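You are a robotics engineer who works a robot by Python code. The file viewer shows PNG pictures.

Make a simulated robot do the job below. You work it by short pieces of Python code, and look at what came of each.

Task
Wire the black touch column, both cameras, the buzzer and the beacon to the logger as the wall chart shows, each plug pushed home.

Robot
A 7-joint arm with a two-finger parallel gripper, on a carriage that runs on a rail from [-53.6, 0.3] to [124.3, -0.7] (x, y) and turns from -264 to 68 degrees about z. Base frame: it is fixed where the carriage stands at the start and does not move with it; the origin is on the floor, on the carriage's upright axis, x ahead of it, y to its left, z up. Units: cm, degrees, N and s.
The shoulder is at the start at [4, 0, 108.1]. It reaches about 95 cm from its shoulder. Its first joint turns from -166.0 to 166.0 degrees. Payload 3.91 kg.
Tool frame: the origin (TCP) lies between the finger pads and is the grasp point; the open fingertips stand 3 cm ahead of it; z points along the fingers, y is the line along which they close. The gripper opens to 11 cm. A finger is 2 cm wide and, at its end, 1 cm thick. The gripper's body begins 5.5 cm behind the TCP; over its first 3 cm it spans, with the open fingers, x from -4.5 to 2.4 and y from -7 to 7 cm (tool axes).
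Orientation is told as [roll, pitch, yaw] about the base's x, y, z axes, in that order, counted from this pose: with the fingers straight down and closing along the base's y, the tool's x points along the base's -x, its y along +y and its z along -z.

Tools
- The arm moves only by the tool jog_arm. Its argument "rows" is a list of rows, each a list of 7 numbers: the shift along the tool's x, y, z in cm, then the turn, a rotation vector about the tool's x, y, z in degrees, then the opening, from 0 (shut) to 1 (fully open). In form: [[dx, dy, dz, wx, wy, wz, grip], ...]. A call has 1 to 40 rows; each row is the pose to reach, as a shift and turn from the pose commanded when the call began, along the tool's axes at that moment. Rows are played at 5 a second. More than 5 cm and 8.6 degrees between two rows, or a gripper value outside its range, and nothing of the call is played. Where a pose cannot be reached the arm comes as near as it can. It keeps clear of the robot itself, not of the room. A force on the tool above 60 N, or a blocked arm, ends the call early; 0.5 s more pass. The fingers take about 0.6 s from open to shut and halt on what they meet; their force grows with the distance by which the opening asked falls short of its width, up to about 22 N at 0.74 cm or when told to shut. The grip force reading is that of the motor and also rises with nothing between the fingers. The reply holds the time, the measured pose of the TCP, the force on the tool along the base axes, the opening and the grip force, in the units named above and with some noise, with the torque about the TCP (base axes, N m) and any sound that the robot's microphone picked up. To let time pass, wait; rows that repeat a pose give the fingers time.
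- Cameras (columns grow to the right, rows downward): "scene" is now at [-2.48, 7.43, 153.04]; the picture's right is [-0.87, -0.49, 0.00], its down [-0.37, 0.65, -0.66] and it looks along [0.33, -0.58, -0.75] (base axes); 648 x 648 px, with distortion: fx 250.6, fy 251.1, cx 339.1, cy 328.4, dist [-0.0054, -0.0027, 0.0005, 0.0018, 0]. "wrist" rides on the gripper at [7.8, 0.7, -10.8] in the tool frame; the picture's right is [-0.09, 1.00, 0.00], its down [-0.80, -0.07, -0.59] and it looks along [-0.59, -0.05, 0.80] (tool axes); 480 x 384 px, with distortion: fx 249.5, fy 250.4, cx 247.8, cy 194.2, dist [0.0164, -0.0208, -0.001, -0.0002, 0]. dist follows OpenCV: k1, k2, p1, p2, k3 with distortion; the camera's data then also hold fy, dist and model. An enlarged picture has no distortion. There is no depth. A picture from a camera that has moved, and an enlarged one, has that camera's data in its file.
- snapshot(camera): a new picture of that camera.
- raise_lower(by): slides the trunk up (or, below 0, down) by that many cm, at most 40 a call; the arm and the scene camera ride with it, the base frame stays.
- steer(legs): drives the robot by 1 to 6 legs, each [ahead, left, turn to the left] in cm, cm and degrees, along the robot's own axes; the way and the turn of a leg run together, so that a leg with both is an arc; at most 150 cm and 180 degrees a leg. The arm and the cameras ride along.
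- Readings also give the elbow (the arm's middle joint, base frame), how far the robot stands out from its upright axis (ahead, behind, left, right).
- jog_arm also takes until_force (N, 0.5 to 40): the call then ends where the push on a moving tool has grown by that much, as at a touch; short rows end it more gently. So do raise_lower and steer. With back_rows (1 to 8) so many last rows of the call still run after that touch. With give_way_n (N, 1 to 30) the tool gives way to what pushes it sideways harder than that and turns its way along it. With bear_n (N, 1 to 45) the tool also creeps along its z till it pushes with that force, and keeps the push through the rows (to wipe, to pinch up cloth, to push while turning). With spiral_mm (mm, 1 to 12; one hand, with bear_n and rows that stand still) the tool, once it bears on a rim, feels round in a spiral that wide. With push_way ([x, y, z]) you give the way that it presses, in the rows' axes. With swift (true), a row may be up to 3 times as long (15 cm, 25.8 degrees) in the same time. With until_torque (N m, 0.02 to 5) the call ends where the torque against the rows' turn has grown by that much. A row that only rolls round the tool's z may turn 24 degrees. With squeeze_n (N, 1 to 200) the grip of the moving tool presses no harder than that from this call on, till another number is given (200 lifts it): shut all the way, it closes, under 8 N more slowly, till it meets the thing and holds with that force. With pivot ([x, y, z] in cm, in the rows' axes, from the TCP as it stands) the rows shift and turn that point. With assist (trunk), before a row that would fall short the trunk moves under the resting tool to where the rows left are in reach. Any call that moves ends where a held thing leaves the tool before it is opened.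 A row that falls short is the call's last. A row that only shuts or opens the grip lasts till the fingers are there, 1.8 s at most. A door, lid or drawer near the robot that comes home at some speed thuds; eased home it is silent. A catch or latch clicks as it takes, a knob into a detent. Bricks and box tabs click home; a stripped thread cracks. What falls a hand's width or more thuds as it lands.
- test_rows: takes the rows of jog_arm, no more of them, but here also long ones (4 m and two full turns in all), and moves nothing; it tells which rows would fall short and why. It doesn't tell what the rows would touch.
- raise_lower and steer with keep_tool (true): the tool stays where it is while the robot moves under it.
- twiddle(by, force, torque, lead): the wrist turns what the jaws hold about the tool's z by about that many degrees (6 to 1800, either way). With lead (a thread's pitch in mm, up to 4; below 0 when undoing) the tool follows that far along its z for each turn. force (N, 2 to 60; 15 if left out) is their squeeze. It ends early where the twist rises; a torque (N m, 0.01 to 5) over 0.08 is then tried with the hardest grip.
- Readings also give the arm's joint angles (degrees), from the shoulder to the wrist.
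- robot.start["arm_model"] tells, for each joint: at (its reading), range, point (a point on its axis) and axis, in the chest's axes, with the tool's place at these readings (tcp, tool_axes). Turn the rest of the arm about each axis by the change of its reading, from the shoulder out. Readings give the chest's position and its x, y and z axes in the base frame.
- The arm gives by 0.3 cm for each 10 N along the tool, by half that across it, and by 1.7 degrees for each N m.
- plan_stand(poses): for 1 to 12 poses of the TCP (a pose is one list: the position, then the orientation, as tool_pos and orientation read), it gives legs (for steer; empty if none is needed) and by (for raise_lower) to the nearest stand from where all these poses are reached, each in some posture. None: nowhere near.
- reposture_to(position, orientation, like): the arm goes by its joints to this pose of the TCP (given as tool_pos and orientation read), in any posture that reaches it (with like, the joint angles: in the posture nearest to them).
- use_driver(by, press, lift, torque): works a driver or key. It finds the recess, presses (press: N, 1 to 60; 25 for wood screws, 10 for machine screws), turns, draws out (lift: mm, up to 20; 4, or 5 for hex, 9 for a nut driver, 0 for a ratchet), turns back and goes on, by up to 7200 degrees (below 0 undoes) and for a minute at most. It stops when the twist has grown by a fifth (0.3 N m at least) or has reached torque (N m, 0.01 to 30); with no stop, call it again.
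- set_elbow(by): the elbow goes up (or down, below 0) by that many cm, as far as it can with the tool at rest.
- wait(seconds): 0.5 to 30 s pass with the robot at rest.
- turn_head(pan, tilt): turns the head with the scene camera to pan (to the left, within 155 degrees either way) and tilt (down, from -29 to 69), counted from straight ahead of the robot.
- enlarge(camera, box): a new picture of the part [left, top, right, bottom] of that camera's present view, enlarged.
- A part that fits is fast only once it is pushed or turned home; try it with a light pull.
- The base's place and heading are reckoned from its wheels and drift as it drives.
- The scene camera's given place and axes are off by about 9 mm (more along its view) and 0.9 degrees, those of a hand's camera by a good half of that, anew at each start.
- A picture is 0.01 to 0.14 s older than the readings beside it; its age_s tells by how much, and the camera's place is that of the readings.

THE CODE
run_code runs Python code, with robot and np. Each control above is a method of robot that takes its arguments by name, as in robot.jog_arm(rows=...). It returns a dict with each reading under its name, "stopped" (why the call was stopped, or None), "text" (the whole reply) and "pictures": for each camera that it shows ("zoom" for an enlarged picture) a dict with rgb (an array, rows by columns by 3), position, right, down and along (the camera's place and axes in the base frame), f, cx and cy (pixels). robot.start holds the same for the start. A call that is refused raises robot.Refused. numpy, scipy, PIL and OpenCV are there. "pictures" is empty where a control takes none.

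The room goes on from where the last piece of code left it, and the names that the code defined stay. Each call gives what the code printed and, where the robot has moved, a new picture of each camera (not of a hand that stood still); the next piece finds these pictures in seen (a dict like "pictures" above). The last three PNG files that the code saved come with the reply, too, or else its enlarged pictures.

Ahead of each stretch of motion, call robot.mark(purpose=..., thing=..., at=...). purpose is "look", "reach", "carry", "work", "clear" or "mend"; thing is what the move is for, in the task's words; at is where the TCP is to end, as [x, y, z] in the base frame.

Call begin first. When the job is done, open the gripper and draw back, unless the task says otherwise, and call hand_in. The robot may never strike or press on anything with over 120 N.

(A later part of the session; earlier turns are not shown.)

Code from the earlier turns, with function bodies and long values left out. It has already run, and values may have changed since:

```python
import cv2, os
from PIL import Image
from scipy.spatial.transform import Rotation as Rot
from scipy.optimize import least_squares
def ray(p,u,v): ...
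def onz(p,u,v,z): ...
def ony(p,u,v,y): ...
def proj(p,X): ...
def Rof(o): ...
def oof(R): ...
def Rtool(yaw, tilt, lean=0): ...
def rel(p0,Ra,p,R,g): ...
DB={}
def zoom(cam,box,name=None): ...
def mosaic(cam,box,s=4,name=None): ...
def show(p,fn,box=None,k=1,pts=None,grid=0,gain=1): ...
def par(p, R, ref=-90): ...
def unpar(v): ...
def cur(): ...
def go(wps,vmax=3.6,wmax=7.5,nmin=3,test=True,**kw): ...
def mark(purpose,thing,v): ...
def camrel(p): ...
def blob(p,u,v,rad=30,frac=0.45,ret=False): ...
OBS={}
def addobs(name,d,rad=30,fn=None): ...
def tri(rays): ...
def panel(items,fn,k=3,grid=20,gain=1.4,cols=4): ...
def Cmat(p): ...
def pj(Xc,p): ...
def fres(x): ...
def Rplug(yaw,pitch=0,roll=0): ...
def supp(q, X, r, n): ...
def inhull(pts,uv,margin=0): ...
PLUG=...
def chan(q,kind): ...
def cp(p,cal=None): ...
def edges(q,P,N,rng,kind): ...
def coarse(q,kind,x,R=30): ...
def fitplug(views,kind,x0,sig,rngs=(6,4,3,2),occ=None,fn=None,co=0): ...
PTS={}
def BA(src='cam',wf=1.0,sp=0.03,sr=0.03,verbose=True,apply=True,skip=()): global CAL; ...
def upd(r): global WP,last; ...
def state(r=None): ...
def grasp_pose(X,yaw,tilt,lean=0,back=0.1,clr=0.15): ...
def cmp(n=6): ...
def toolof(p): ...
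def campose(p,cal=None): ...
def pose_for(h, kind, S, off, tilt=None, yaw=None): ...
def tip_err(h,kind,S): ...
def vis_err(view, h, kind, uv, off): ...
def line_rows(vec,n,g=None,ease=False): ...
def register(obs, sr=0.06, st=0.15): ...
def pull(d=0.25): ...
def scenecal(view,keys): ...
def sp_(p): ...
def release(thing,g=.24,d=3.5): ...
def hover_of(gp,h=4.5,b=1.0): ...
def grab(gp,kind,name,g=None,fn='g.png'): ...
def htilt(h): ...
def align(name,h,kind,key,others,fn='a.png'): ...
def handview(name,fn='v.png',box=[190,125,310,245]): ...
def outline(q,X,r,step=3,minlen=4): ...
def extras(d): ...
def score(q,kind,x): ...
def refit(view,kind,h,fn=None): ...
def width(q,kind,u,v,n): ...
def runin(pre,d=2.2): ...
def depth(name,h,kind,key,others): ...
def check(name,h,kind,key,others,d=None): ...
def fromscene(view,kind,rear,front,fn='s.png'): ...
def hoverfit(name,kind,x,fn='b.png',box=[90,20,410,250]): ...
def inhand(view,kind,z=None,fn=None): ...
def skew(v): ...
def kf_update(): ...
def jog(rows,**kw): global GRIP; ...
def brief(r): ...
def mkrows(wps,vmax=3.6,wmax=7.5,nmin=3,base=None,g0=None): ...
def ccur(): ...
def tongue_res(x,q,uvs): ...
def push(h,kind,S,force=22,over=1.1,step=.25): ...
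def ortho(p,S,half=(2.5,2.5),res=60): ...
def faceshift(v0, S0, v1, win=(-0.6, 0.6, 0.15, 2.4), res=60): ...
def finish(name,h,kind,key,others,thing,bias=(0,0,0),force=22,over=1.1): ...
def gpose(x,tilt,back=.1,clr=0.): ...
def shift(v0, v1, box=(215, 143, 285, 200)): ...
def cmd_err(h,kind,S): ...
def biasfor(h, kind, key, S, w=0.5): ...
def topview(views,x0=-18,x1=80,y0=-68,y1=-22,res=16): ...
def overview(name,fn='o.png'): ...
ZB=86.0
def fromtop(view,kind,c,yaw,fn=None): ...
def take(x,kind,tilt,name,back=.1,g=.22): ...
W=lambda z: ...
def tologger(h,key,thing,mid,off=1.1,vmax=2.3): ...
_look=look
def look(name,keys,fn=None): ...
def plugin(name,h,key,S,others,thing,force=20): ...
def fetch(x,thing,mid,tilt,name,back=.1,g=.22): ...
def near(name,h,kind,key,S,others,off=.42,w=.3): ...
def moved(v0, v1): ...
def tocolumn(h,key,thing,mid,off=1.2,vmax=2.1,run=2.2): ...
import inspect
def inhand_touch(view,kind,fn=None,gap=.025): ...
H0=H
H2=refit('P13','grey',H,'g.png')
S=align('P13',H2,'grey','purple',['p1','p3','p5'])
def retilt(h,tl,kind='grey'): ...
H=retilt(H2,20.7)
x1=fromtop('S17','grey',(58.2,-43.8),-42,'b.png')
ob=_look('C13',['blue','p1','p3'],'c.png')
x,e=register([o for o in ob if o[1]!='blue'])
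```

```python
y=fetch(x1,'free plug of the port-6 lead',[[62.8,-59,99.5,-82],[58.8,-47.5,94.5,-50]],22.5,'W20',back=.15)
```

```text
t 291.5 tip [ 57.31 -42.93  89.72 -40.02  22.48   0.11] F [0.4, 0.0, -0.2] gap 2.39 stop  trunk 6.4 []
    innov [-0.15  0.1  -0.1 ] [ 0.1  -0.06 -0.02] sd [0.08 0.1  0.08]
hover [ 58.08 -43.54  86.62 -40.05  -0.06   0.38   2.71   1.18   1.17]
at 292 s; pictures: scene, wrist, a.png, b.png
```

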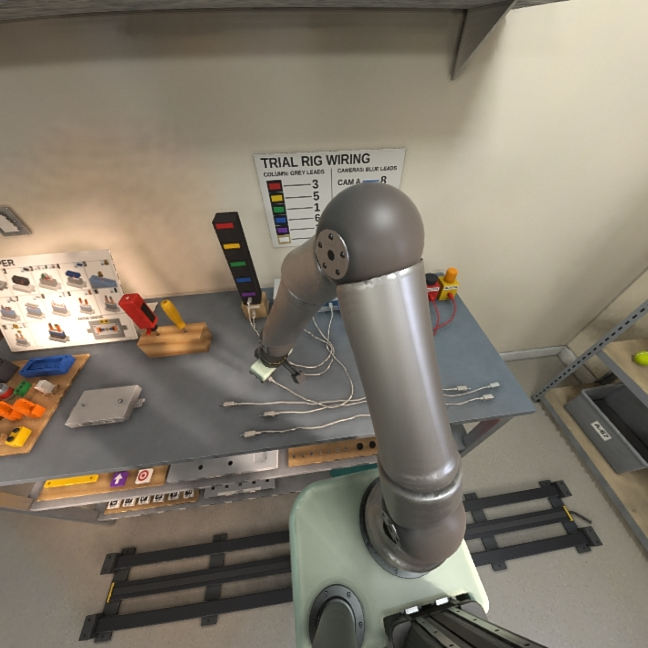

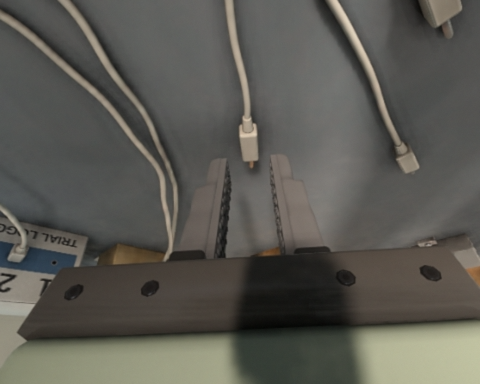

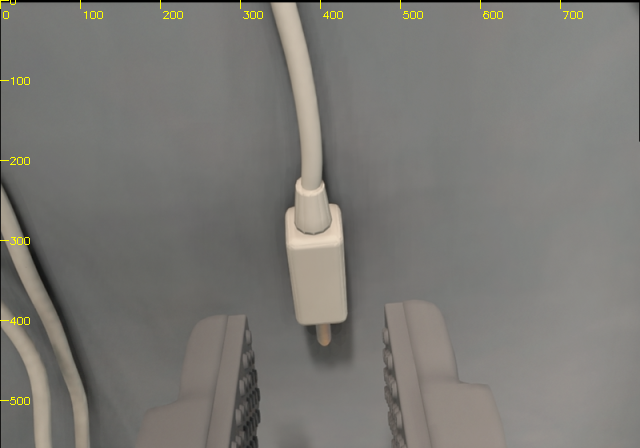

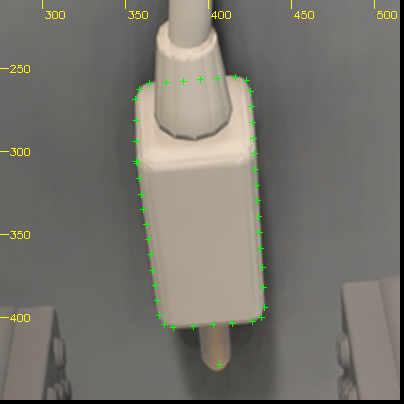

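```python
m=mosaic('scene',[230,270,380,430],6,'S18'); show(m,'a.png',grid=100)
H=take(y,'grey',22.5,'G15',back=.15); print(H)
```

```text
t 294.0 tip [ 57.93 -43.27  86.3  -40.05  22.41   0.2 ] F [0.1, 1.1, -0.1] gap 2.39 stop stopped in row 9: the force on the tool changed  trunk 6.4 []
    innov [-0.03  0.16  0.  ] [ 0.21 -0.06  0.01] sd [0.08 0.09 0.14]
height over touch -0.12
t 294.6 tip [ 57.96 -43.28  86.34 -40.06  22.4    0.3 ] F [0.05, 0.12, -0.03] gap 1.08 stop  trunk 6.4 []
scores [30.4, 33.0, 33.0, 33.0, 33.0] plug [ 58.23 -43.53  86.52 -40.38   0.32   0.2    2.74   1.15   1.21] in hand [-0.41 -0.02  2.97] axis [-0.93 -0.01  0.38] tilt 22.08
(array([-0.41, -0.02,  2.97]), array([[-0.93, -0.  , -0.38],
       [-0.01,  1.  ,  0.  ],
       [ 0.38,  0.  , -0.93]]))
at 295 s; pictures: scene, wrist, a.png, gv.png, g.png
```

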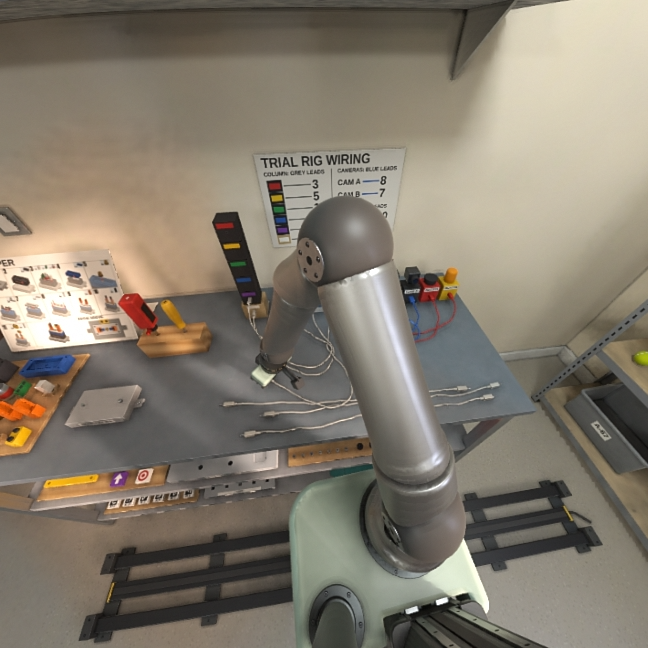

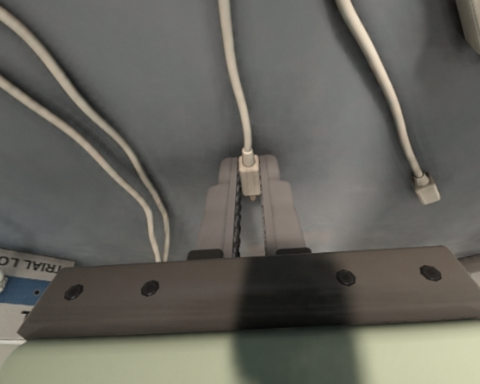

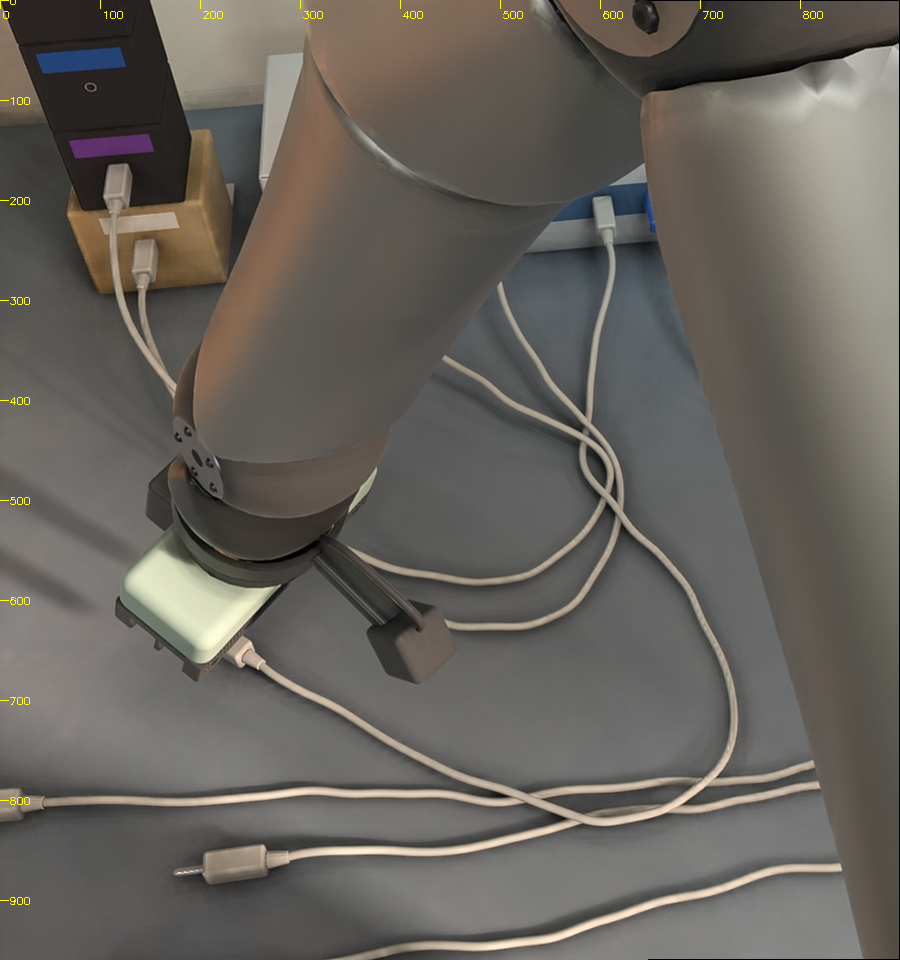

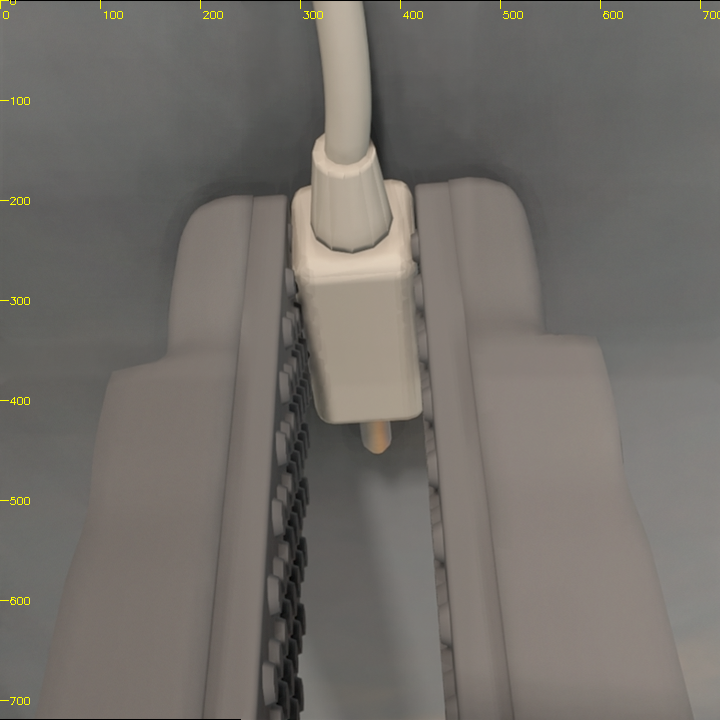

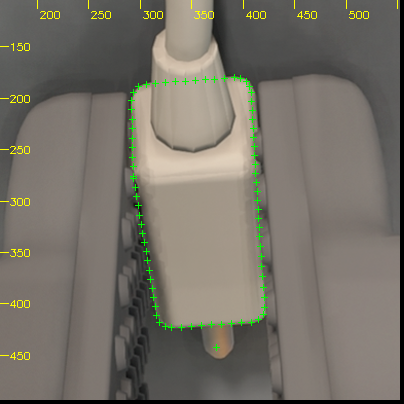

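```python
z=PTS['blue'][2]
tocolumn(H,'blue','port-6 lead to the blue socket',[[59,-47,94,-52],[62.3,-55.5,100.8,-78],[63.4,-61,z-.1,-88.5]])
handview('P14'); moved('G15','P14')
H2=refit('P14','grey',H,'g.png')
S=align('P14',H2,'grey','blue',['p1','p3','p5'])
print(tip_err(H,'grey',S),tip_err(H2,'grey',S))
```

```text
t 298.7 tip [ 63.56 -65.81 101.76 -90.43  22.04  -0.12] F [0.5, 0.3, -1.2] gap 1.08 stop  trunk 6.4 []
    innov [0.05 0.01 0.01] [ 0.03  0.12 -0.03] sd [0.08 0.08 0.1 ]
in-hand shift [(-9, 0.54), (0, 0.87)]
[(20.5, 5.2), (20.7, 5.6), (20.9, 6.0), (21.0, 6.5), (21.0, 6.8), (21.1, 7.5)]
plug [ 63.52 -66.39 101.72 -89.94   7.46  -0.61   2.71   1.16   1.17] in hand [-0.53 -0.03  3.25] was [-0.41 -0.02  2.97] tilt 14.58 was 22.08
reg [ 0.04  0.1  -0.04  0.    0.02  0.01] res [ 0.17 -0.27  0.04 -0.18 -0.12  0.09 -0.1   0.35]
socket [ 63.4  -70.24 101.98] map [ 63.41 -70.24 101.97] err [-1.12  0.11  0.1 ]
[-1.31  0.09 -0.04] [-1.12  0.11  0.1 ]
at 299 s; pictures: scene, wrist, c.png, g.png, a.png
```

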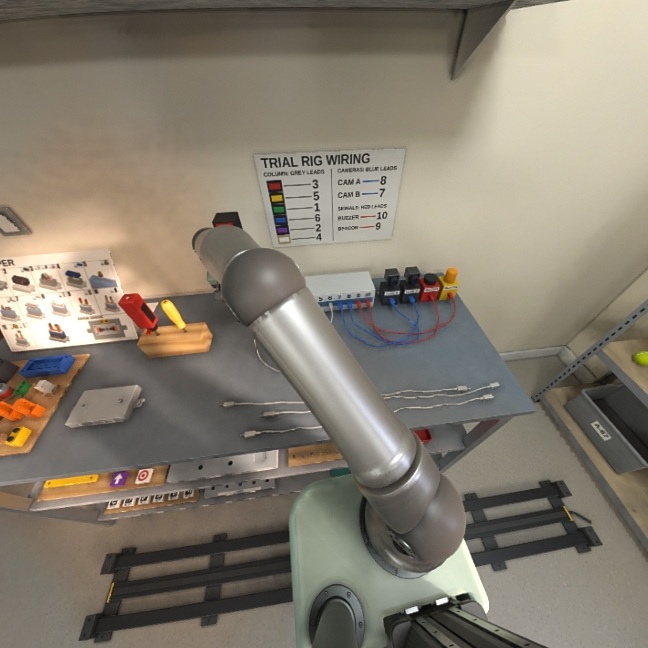

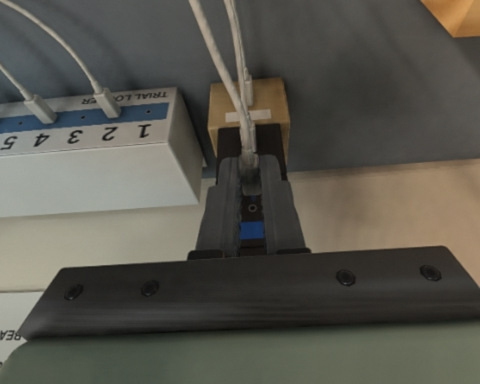

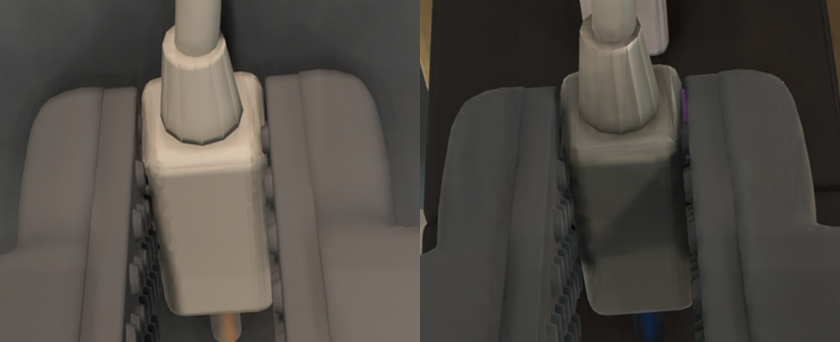

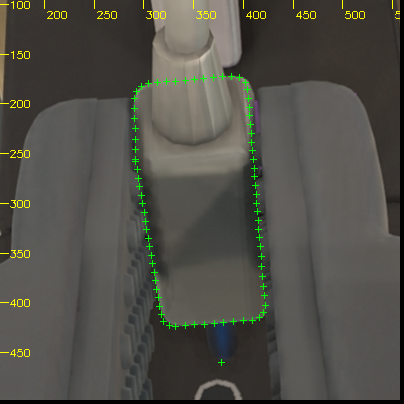

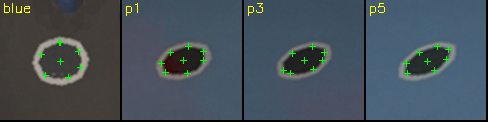

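```python
def pair(v0,v1,fn='c.png'):
    out=[]
    for v in (v0,v1):
        im=DB[v]['rgb'][110:490,280:440].astype(np.float32); g=im/ np.percentile(im,97); g=np.clip(g,0,1)**.7*255
        I=cv2.resize(g.astype(np.uint8),None,fx=3,fy=3,interpolation=cv2.INTER_CUBIC); I=np.ascontiguousarray(I)
        for yy in range(120,490,20):
            cv2.line(I,(0,(yy-110)*3+1),(14,(yy-110)*3+1),(255,255,0),1); cv2.putText(I,str(yy),(16,(yy-110)*3+5),0,.4,(255,255,0),1)
        out.append(I)
    Image.fromarray(np.hstack(out)).save(fn)
print(DB['P14'].keys(),DB['P14']['rgb'].shape)
pair('G15','P14')
```

```text
dict_keys(['position', 'right', 'down', 'along', 'f', 'cx', 'cy', 'age_s', 'rgb', 'cam', 'tp', 'ori', 'q', 'ch_grey']) (720, 720, 3)
at 299 s; pictures: c.png
```

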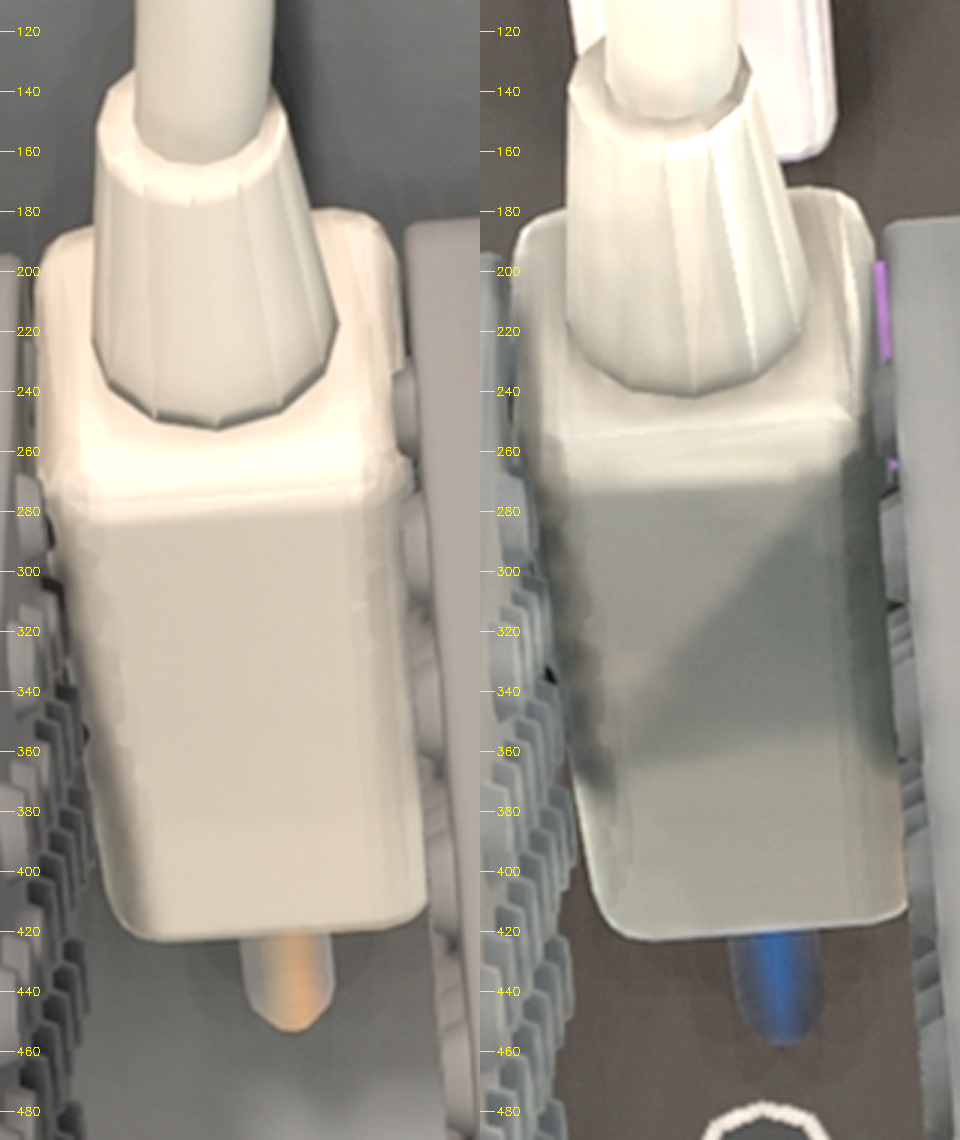

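```python
FEAT={'tip':(2.7,0.08),'front':(1.31,.54),'reartop':(-1.2,.585),'base':(-1.355,.39),'entry':(-2.65,.2),'rearbot':(-1.31,-.54)}
def solveh(h,view,d,sp=.08):
    p=DB[view]; t,Rt=toolof(p); q=cp(view); piv=np.array([-.1,0,2.7])
    def hh(x):
        D=Rot.from_rotvec([0,x[2],0],degrees=True).as_matrix(); return (piv+D@(h[0]-piv)+[x[0],0,x[1]],D@h[1])
    row=lambda g,k:proj(q,t+Rt@(g[0]+g[1]@[FEAT[k][0],0,FEAT[k][1]]))[1]
    f=lambda x:np.r_[[(row(hh(x),k)-row(h,k)-v)/.8 for k,v in d.items()],x[0]/sp,x[1]/sp]
    s=least_squares(f,np.zeros(3)); g=hh(s.x); print('x',s.x,'res',f(s.x),'tilt',round(htilt(g),2),g[0],'rows',[round(float(row(g,k)),0) for k in FEAT]); return g
for sp_x in (.05,.1,.3):
    H3=solveh(H,'P14',dict(tip=4.5,front=-.3,reartop=-9.5,base=-10.5,entry=-15,rearbot=-7.5),sp_x); print(tip_err(H3,'grey',S))
```

```text
x [ 0.06  0.01 -2.37] res [ 0.14 -0.27 -0.75  0.43  0.12  0.51  1.19  0.26] tilt 19.71 [-0.36 -0.02  2.97] rows [450.0, 417.0, 275.0, 248.0, 137.0, 179.0]
[-1.36  0.09  0.06]
x [ 0.07 -0.01 -2.29] res [ 0.07 -0.19 -0.63  0.48  0.03  0.27  0.75 -0.11] tilt 19.79 [-0.34 -0.02  2.95] rows [450.0, 417.0, 275.0, 248.0, 137.0, 179.0]
[-1.38  0.09  0.07]
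x [ 0.09 -0.04 -2.19] res [ 0.02 -0.06 -0.46  0.57 -0.06  0.    0.31 -0.14] tilt 19.89 [-0.32 -0.02  2.92] rows [450.0, 417.0, 275.0, 248.0, 137.0, 178.0]
[-1.41  0.09  0.08]
at 299 s; pictures: none, as the robot has not moved
```

```python
H3=solveh(H,'P14',dict(tip=4.5,front=-.3,reartop=-9.5,base=-10.5,entry=-15,rearbot=-7.5),.08)
H=retilt(H3,21.2)
ok=plugin('R14',H,'blue',S,['p1','p3','p5'],'port-6 lead into the blue socket')
```

```text
x [ 0.07 -0.   -2.31] res [ 0.09 -0.22 -0.68  0.46  0.06  0.35  0.87 -0.03] tilt 19.76 [-0.35 -0.02  2.96] rows [450.0, 417.0, 275.0, 248.0, 137.0, 179.0]
seen [-1.37  0.09  0.06] cmd [-1.26  0.02  0.1 ]
t 300.1 tip [ 63.59 -66.52 101.62 -90.49  21.05  -0.06] F [0.4, -0.5, -0.1] gap 1.08 stop  trunk 6.4 []
    innov [ 0.11  0.13 -0.08] [ 0.15  0.06 -0.09] sd [0.07 0.07 0.08]
Traceback (most recent call last):
  File "code93", line 4, in near
    ob=look(name,others,'a.png'); x,e=register(ob); S2=PTS[key]-x[:3]; print('reg',x,'res',np.abs(e).max().round(1),'err',tip_err(h,kind,S2)); return S2
  File "code91", line 10, in look
    return _look(name,ok,fn)
  File "code29", line 16, in look
    tiles.append(addobs(v,{k:u},rad)); obs.append((v,k))
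                 ~~~~~~^^^^^^^^^^^^^
  File "code14", line 26, in addobs
    c,h=blob(p,u,v,rad,ret=True); OBS[(name,k)]=c
    ^^^
TypeError: cannot unpack non-iterable NoneType object
at 300 s; pictures: scene, wrist, 1163_zoom.png, 1164_zoom.png, 1165_zoom.png
```

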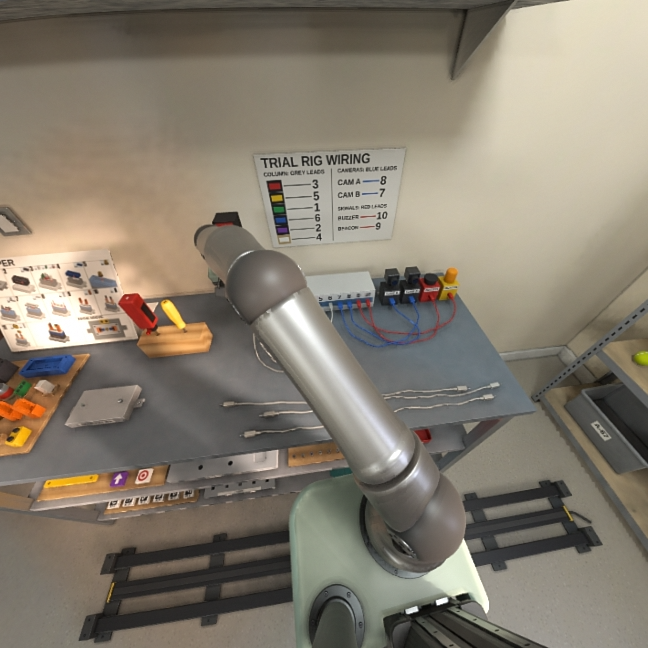

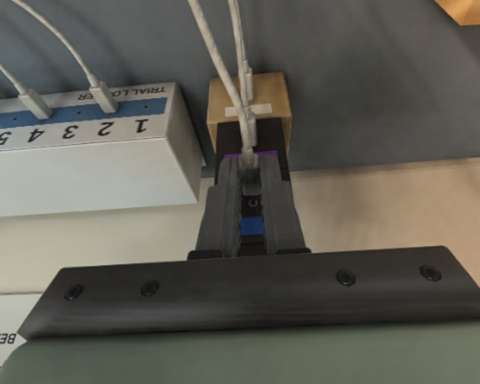

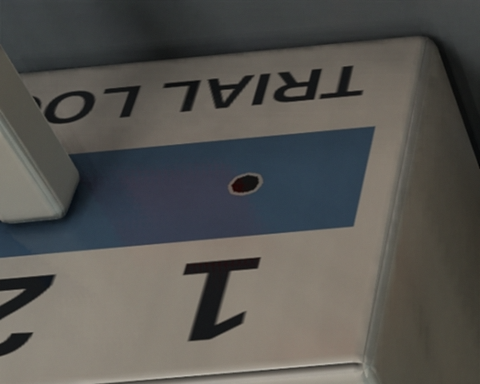

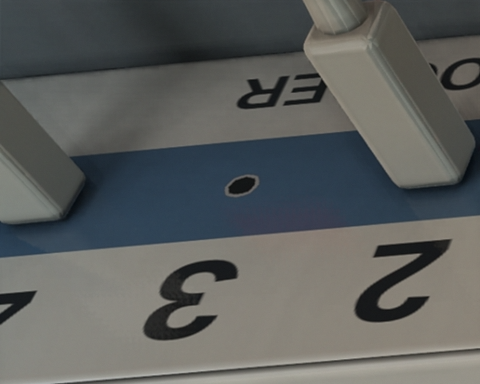

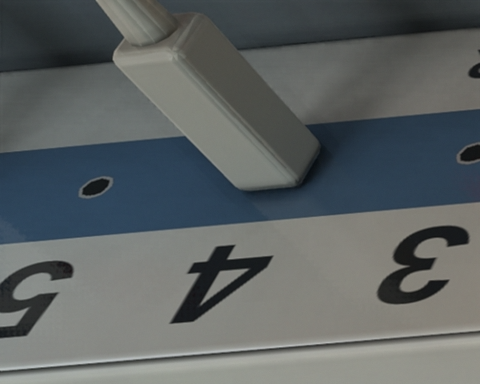

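```python
ob=look('R14n',['p1','p3'],'a.png'); x,e=register(ob); S2=PTS['blue']-x[:3]; print(x,e,tip_err(H,'grey',S2))
handview('R14nv')
S3=faceshift('P14',S,'R14nv',win=(-.45,.45,.05,1.6)); print(S3,tip_err(H,'grey',S3),cmd_err(H,'grey',PTS['blue']))
```

```text
[-0.06 -0.09  0.09 -0.    0.01  0.  ] [-0.1   0.    0.05  0.14] [-0.47  0.01  0.01]
match 0.98
[ 63.52 -70.24 101.74] [-0.66  0.01  0.11] [-0.45  0.   -0.02]
at 300 s; pictures: a.png, v.png
```

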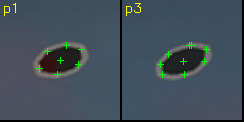

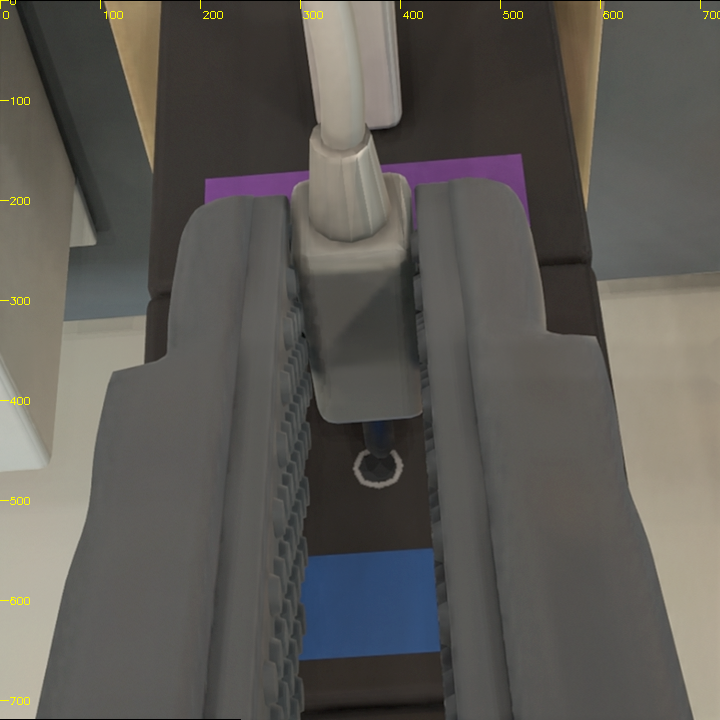

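```python
ok=finish('R14',H,'grey','blue',['p1','p3'],'port-6 lead into the blue socket',bias=biasfor(H,'grey','blue',S2,.7),force=20)
```

```text
seen [-0.47  0.01  0.01] cmd [-0.45  0.   -0.02]
push from 0.45 corr [-0.01  0.   -0.    0.    0.03  0.02]
t 303.1 tip [ 63.57 -68.42 101.79 -90.54  20.23   0.06] F [0.0, 4.3, 0.7] gap 1.08 stop stopped in row 12: the force on the tool changed trunk 6.4 ['heard: snap']
depth [1.38 0.   0.05] res 0.2 marks 2
t 304.1 tip [ 63.46 -68.45 101.7  -90.39  21.31  -0.03] F [2.24, -3.28, -0.02] gap 1.08 stop  trunk 6.4 []
depth [ 1.38 -0.03  0.01] res 0.0 marks 2
HOME
at 304 s; pictures: scene, wrist, v.png
```

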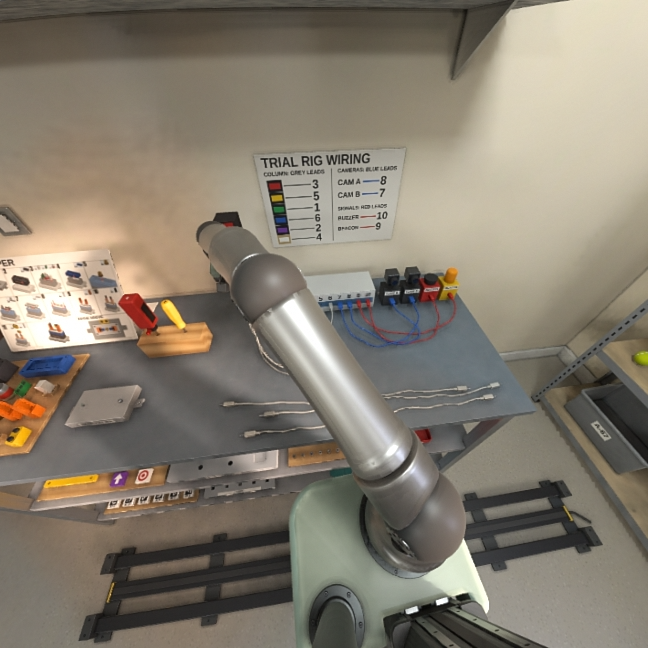

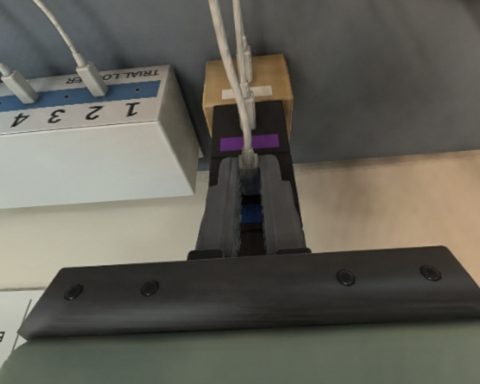

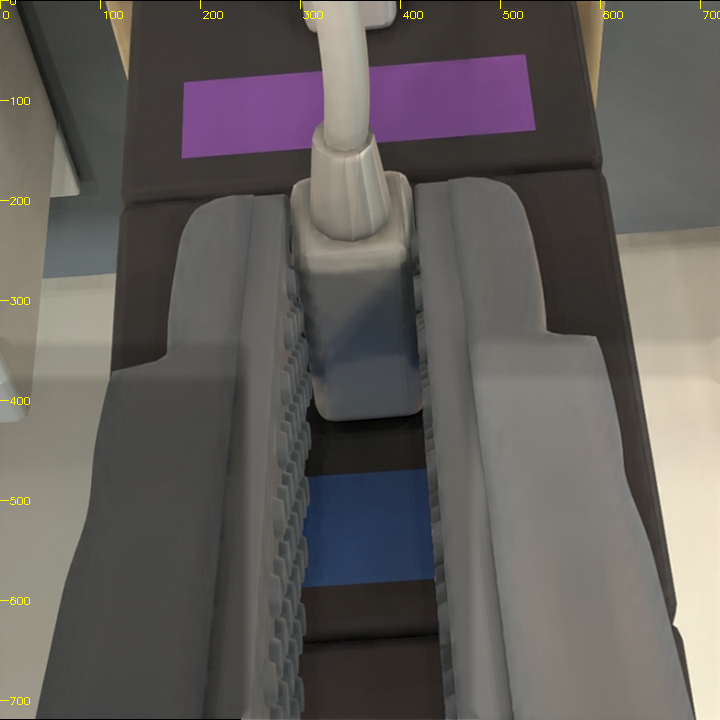

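```python
release('port-6 lead at the blue socket',g=.18)
ob=_look('C14',['green','p1','p3'],'c.png')
x,e=register([o for o in ob if o[1]!='green']); print(x,e)
print(ony(cp('C14_green'),*OBS[('C14_green','green')],PTS['green'][1]-x[1])+x[:3],PTS['green'])
overview('S19')
x4=fromtop('S19','grey',(1.2,-31.8),-176,'b.png')
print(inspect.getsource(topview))
```

```text
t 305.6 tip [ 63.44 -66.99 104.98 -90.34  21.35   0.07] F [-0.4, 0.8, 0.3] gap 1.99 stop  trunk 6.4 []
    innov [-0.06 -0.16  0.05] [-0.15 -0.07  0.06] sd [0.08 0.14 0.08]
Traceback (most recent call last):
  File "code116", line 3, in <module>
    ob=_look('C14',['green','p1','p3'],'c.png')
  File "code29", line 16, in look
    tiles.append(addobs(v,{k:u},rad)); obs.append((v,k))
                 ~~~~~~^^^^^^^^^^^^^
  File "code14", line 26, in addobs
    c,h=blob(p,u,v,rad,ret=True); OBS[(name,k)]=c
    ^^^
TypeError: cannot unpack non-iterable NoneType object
at 306 s; pictures: scene, wrist, 1188_zoom.png, 1189_zoom.png
```

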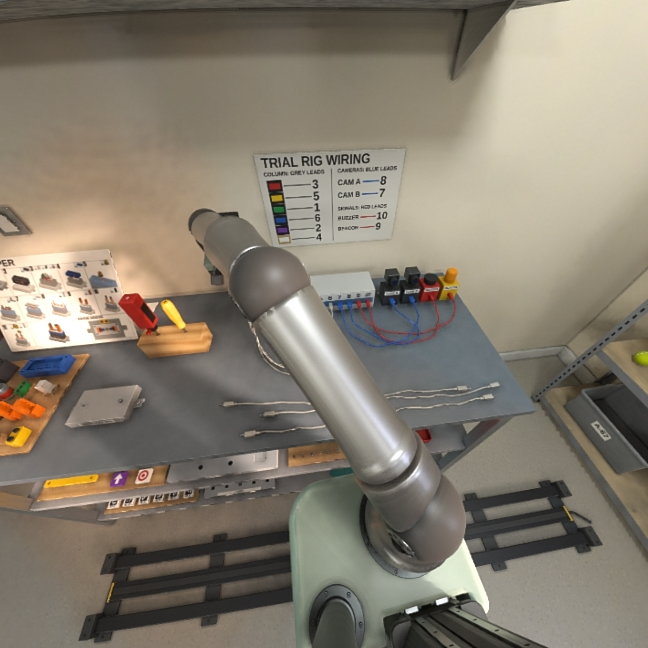

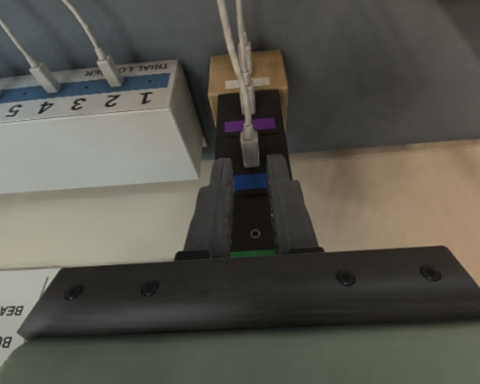

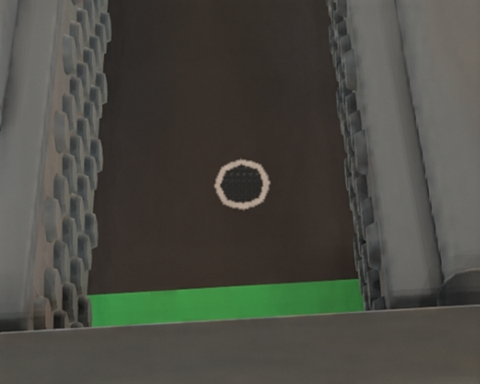

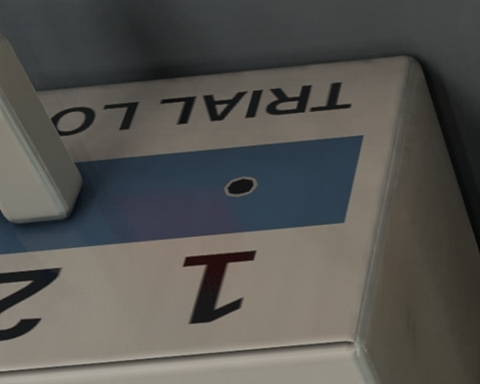

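```python
print(ony(cp('C14_green'),*OBS[('C14_green','green')],PTS['green'][1]),PTS['green'],cur(),ccur())
overview('S19')
x4=fromtop('S19','grey',(1.2,-31.8),-176,'b.png')
```

```text
[ 63.45 -70.14 107.8 ] [ 63.45 -70.14 107.93] [ 63.44 -66.99 104.98 -90.34  21.35   0.07] [ 63.48 -66.98 104.95 -90.38  21.26   0.03]
scene [   1.59  -31.73   86.58 -184.46]
at 306 s; pictures: o.png, b.png
```

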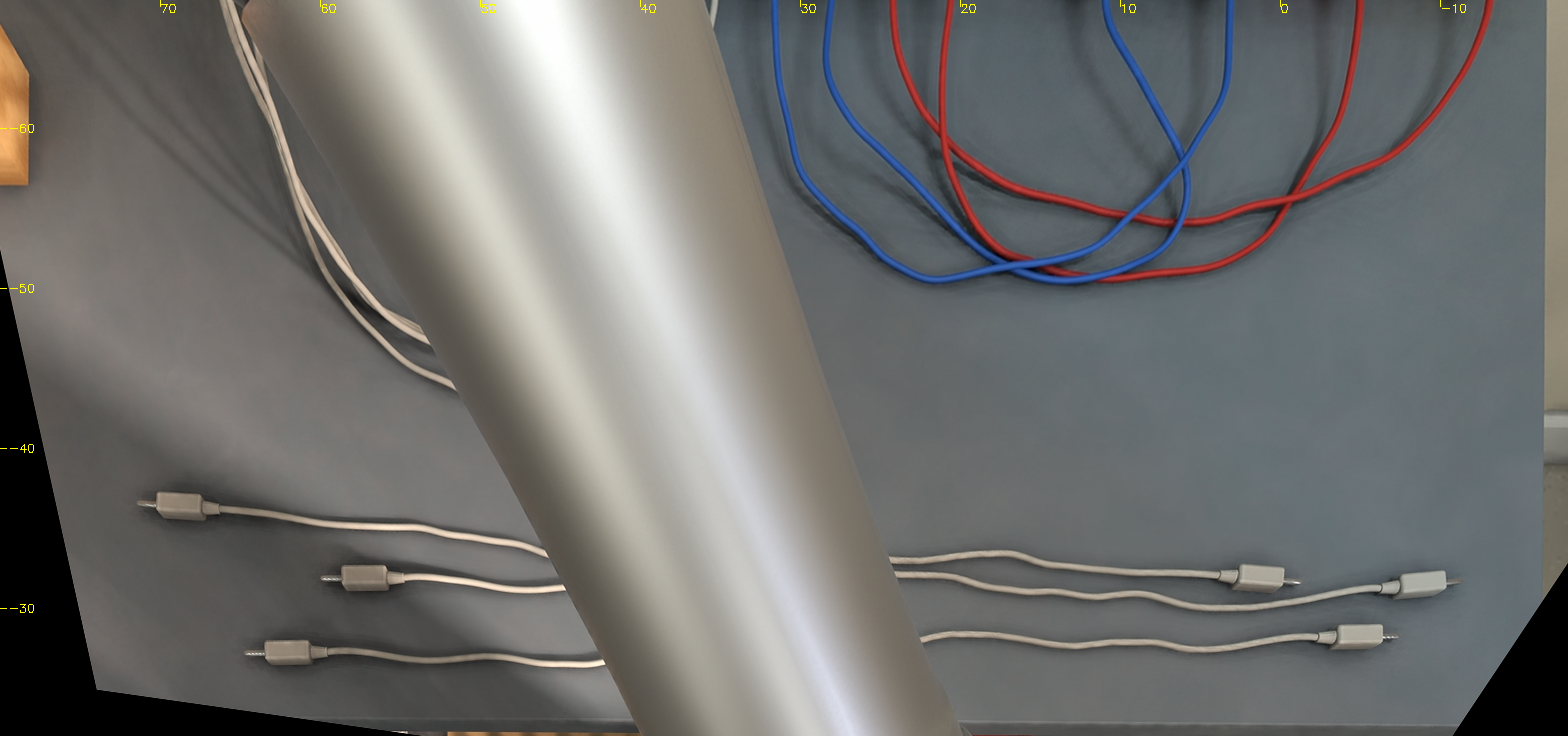

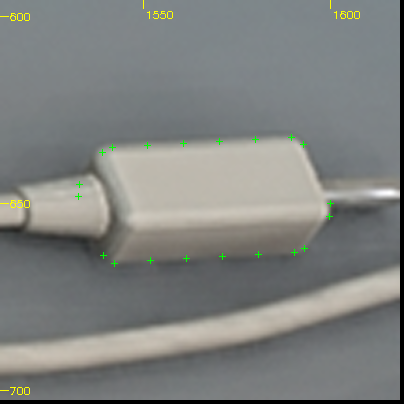

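```python
_blob0=blob
def blob(p,u,v,rad=30,frac=.45,ret=False):
    # seed at the darkest spot near the guess that is ringed by something bright
    g=cv2.GaussianBlur(p['rgb'][...,1].astype(np.float32),(0,0),1.5); best=None; m=int(rad*.45); a=np.linspace(0,2*np.pi,12,endpoint=False); rr=np.arange(3,int(rad*.75))
    for dv in range(-m,m+1,2):
        for du in range(-m,m+1,2):
            U=np.clip((u+du+np.outer(np.cos(a),rr)).astype(int),0,g.shape[1]-1); V=np.clip((v+dv+np.outer(np.sin(a),rr)).astype(int),0,g.shape[0]-1)
            w=g[V,U]; s_=w.max(1).min()-w[:,:2].max()-.05*np.hypot(du,dv)
            if best is None or s_>best[0]: best=(s_,u+du,v+dv)
    return _blob0(p,best[1],best[2],rad,frac,ret)
ob=_look('C14',['green','p1','p3','p5'],'c.png')
x,e=register([o for o in ob if o[1]!='green']); print(x,e)
print(ony(cp('C14_green'),*OBS[('C14_green','green')],PTS['green'][1]-x[1])+x[:3],PTS['green'])
mosaic('wrist',[160,30,340,250],6,'C14m'); REG14=x.copy()
y=fetch(x4,'right plug of the fourth grey lead',[[61,-59,106,-97],[35,-45,103,-138],[8,-33.5,94.5,-178]],12,'W21',back=.1,g=.2)
```

```text
[-0.02 -0.1   0.1  -0.01  0.01  0.01] [ 0.05 -0.1  -0.06  0.03 -0.01  0.24]
[ 63.43 -70.14 107.94] [ 63.45 -70.14 107.93]
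t 310.8 tip [   2.42  -31.5    89.97 -184.51   12.23   -0.16] F [0.2, -0.5, 0.0] gap 2.22 stop  trunk 6.4 []
    innov [0.04 0.28 0.32] [ 0.17  0.21 -0.05] sd [0.08 0.11 0.11]
hover [   1.72  -31.79   86.63 -185.12   -0.02   -0.02    2.71    1.18    1.17]
at 311 s; pictures: scene, wrist, c.png, a.png, b.png
```

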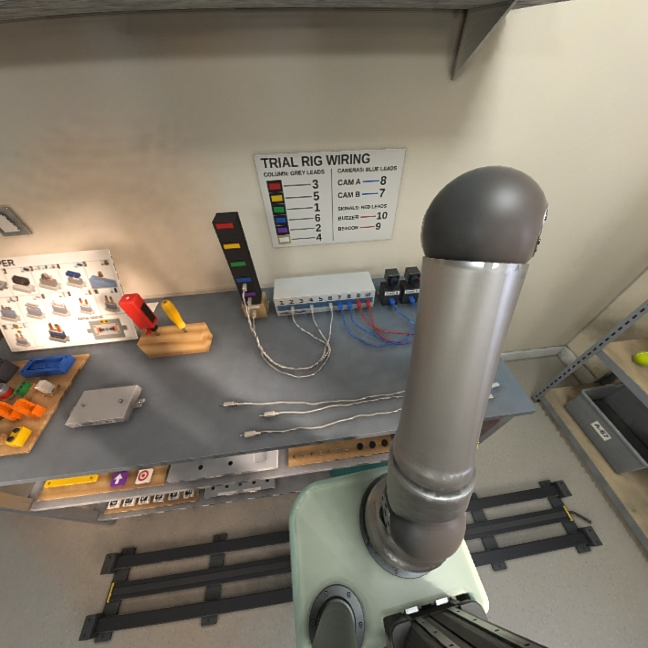

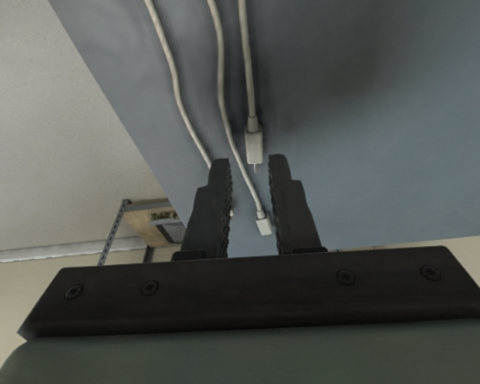

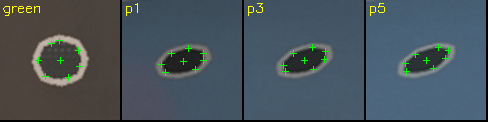

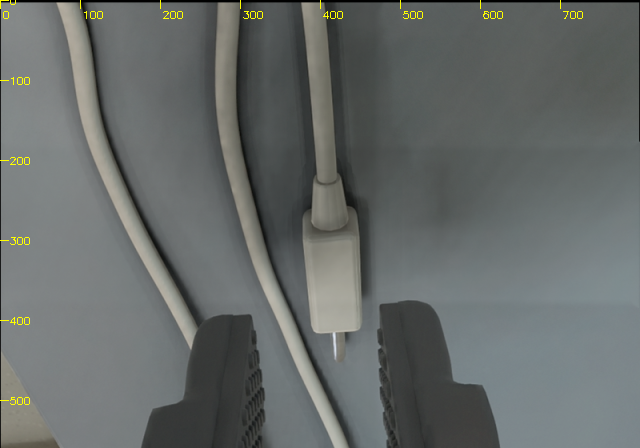

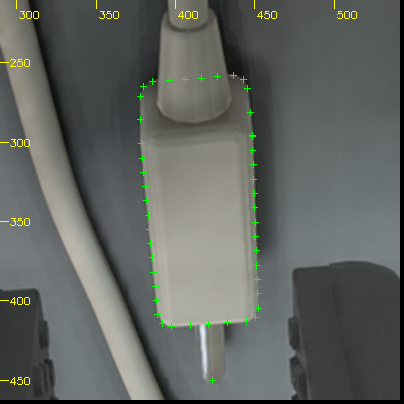

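```python
q=cp('W21'); Rp=Rplug(y[3])
for uv in [(288,220),(299,270),(321,330),(350,385),(376,440)]:
    P=onz(q,*uv,ZB+.22); print(uv,P,Rp.T@(P-y[:3]))
overview('S20')
m=mosaic('scene',[230,260,380,410],6,'S20b'); show(m,'a.png',grid=100)
```

```text
(288, 220) [  4.23 -30.01  86.22] [-2.34 -2.   -0.41]
(299, 270) [  3.26 -29.97  86.22] [-1.37 -1.95 -0.41]
(321, 330) [  1.94 -30.08  86.22] [-0.07 -1.73 -0.41]
(350, 385) [  0.57 -30.35  86.22] [ 1.28 -1.34 -0.41]
(376, 440) [ -0.94 -30.6   86.22] [ 2.76 -0.96 -0.41]
at 311 s; pictures: o.png, a.png
```

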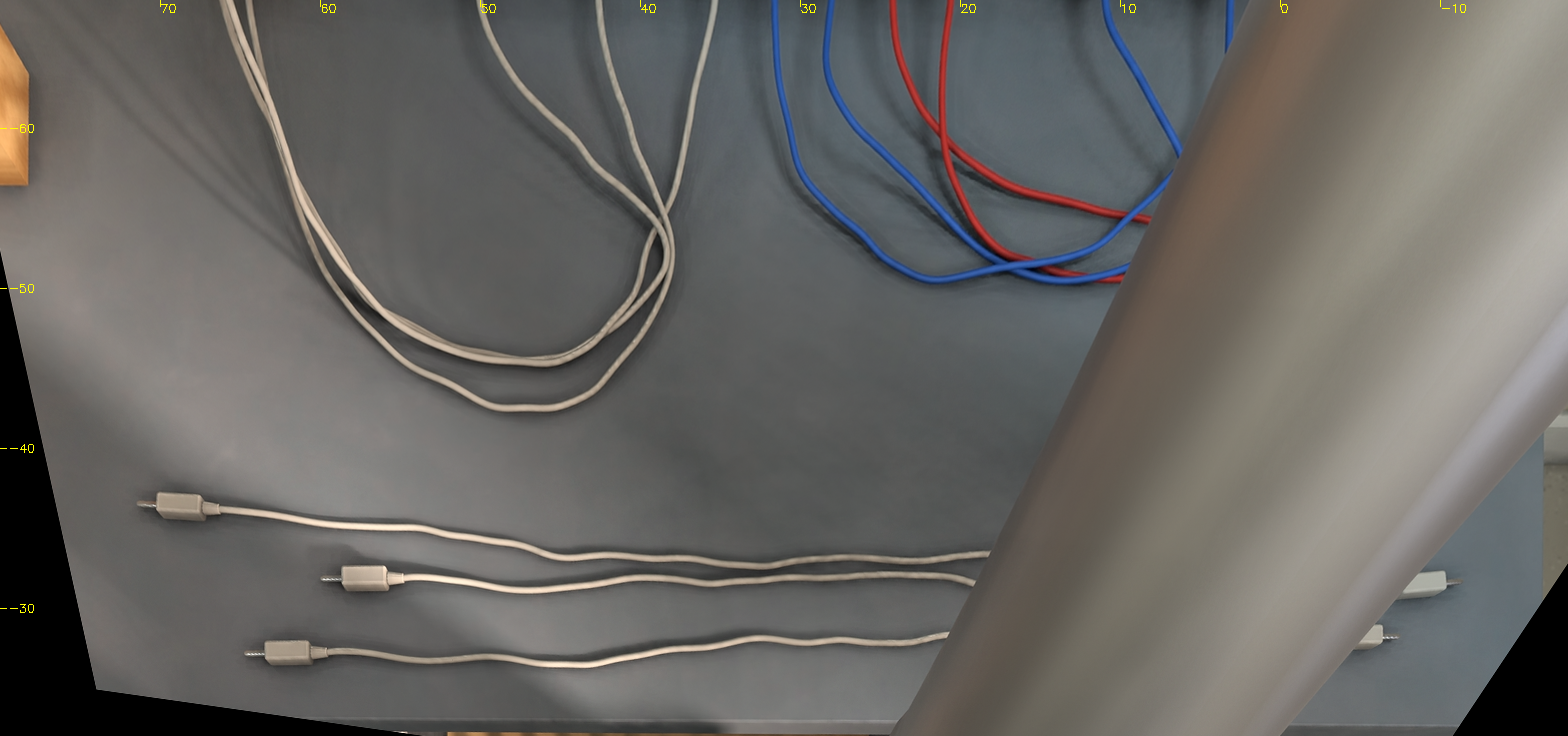

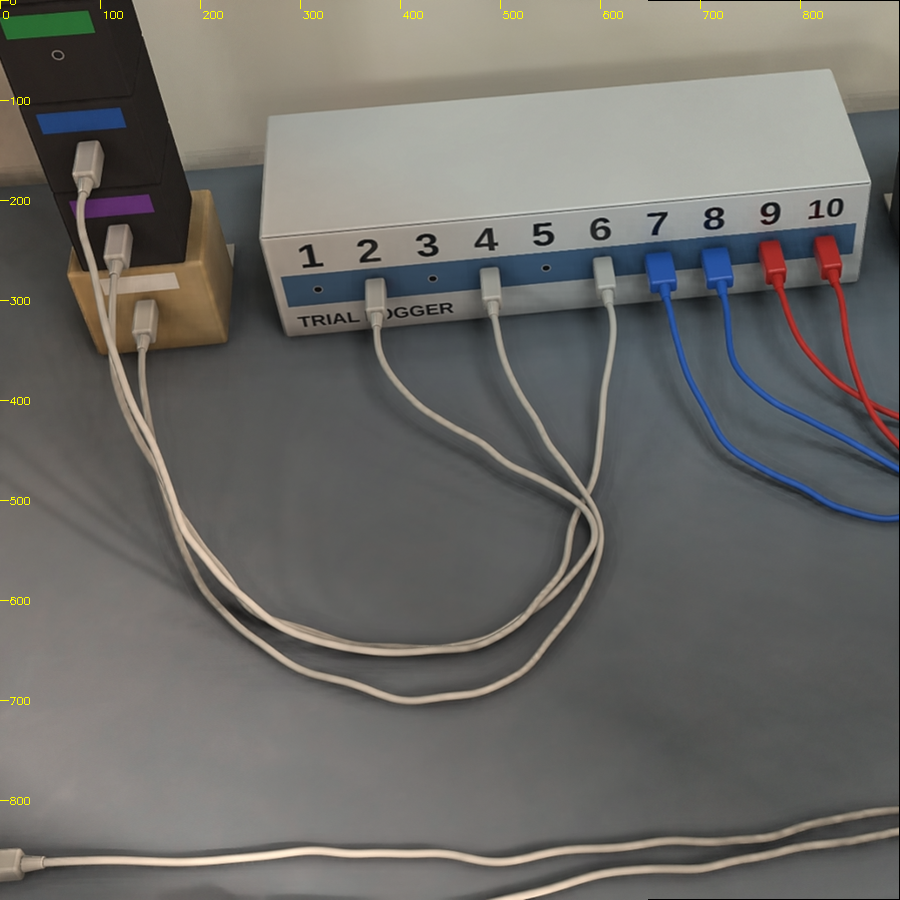

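```python
def take2(x,tilt,name,side,back=.1,g=.2):
    gp=gpose(x,tilt,back); lf=Rplug(x[3])[:,1]; sg=np.sign(side)
    W=lambda z,s:np.r_[gp[:2]+s*lf[:2],gp[2]+z,gp[3:6],g]
    rows,V=mkrows([W(1.7,.25*sg),W(.72,.4*sg),W(.5,side*.95),W(.2,side),W(-.35,side)],vmax=.55); r=jog(rows,until_force=2.5)
    dz=cur()[2]-gp[2]; print('height over touch',round(dz,2))
    if abs(dz)>.22 or not r['stopped']: handview(name+'a'); return None
    r=jog([[0,0,0,0,0,0,0]]); handview(name,'gv.png')
    return inhand_touch(name,'grey','g.png')
H=take2(y,12,'G16',1.05); print(H)
```

```text
t 313.7 tip [   1.75  -32.7    86.19 -185.1    11.82   -0.04] F [-0.7, 0.5, 0.0] gap 2.23 stop stopped in row 11: the force on the tool changed trunk 6.4 []
    innov [0.01 0.15 0.  ] [ 0.02 -0.18  0.02] sd [0.08 0.09 0.14]
height over touch -0.06
t 314.2 tip [   1.75  -32.7    86.2  -185.1    11.83   -0.03] F [-0.2, -0.28, 0.52] gap 1.09 stop  trunk 6.4 []
scores [20.3, 30.3, 30.3, 30.3, 30.2] plug [   1.48  -32.67   86.55 -185.2     0.05   -0.1     2.73    1.15    1.18] in hand [-0.34 -0.01  2.72] axis [-0.98 -0.    0.2 ] tilt 11.78
(array([-0.34, -0.01,  2.72]), array([[-0.98, -0.  , -0.2 ],
       [-0.  ,  1.  ,  0.  ],
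       [ 0.2 ,  0.  , -0.98]]))
at 314 s; pictures: scene, wrist, gv.png, g.png
```

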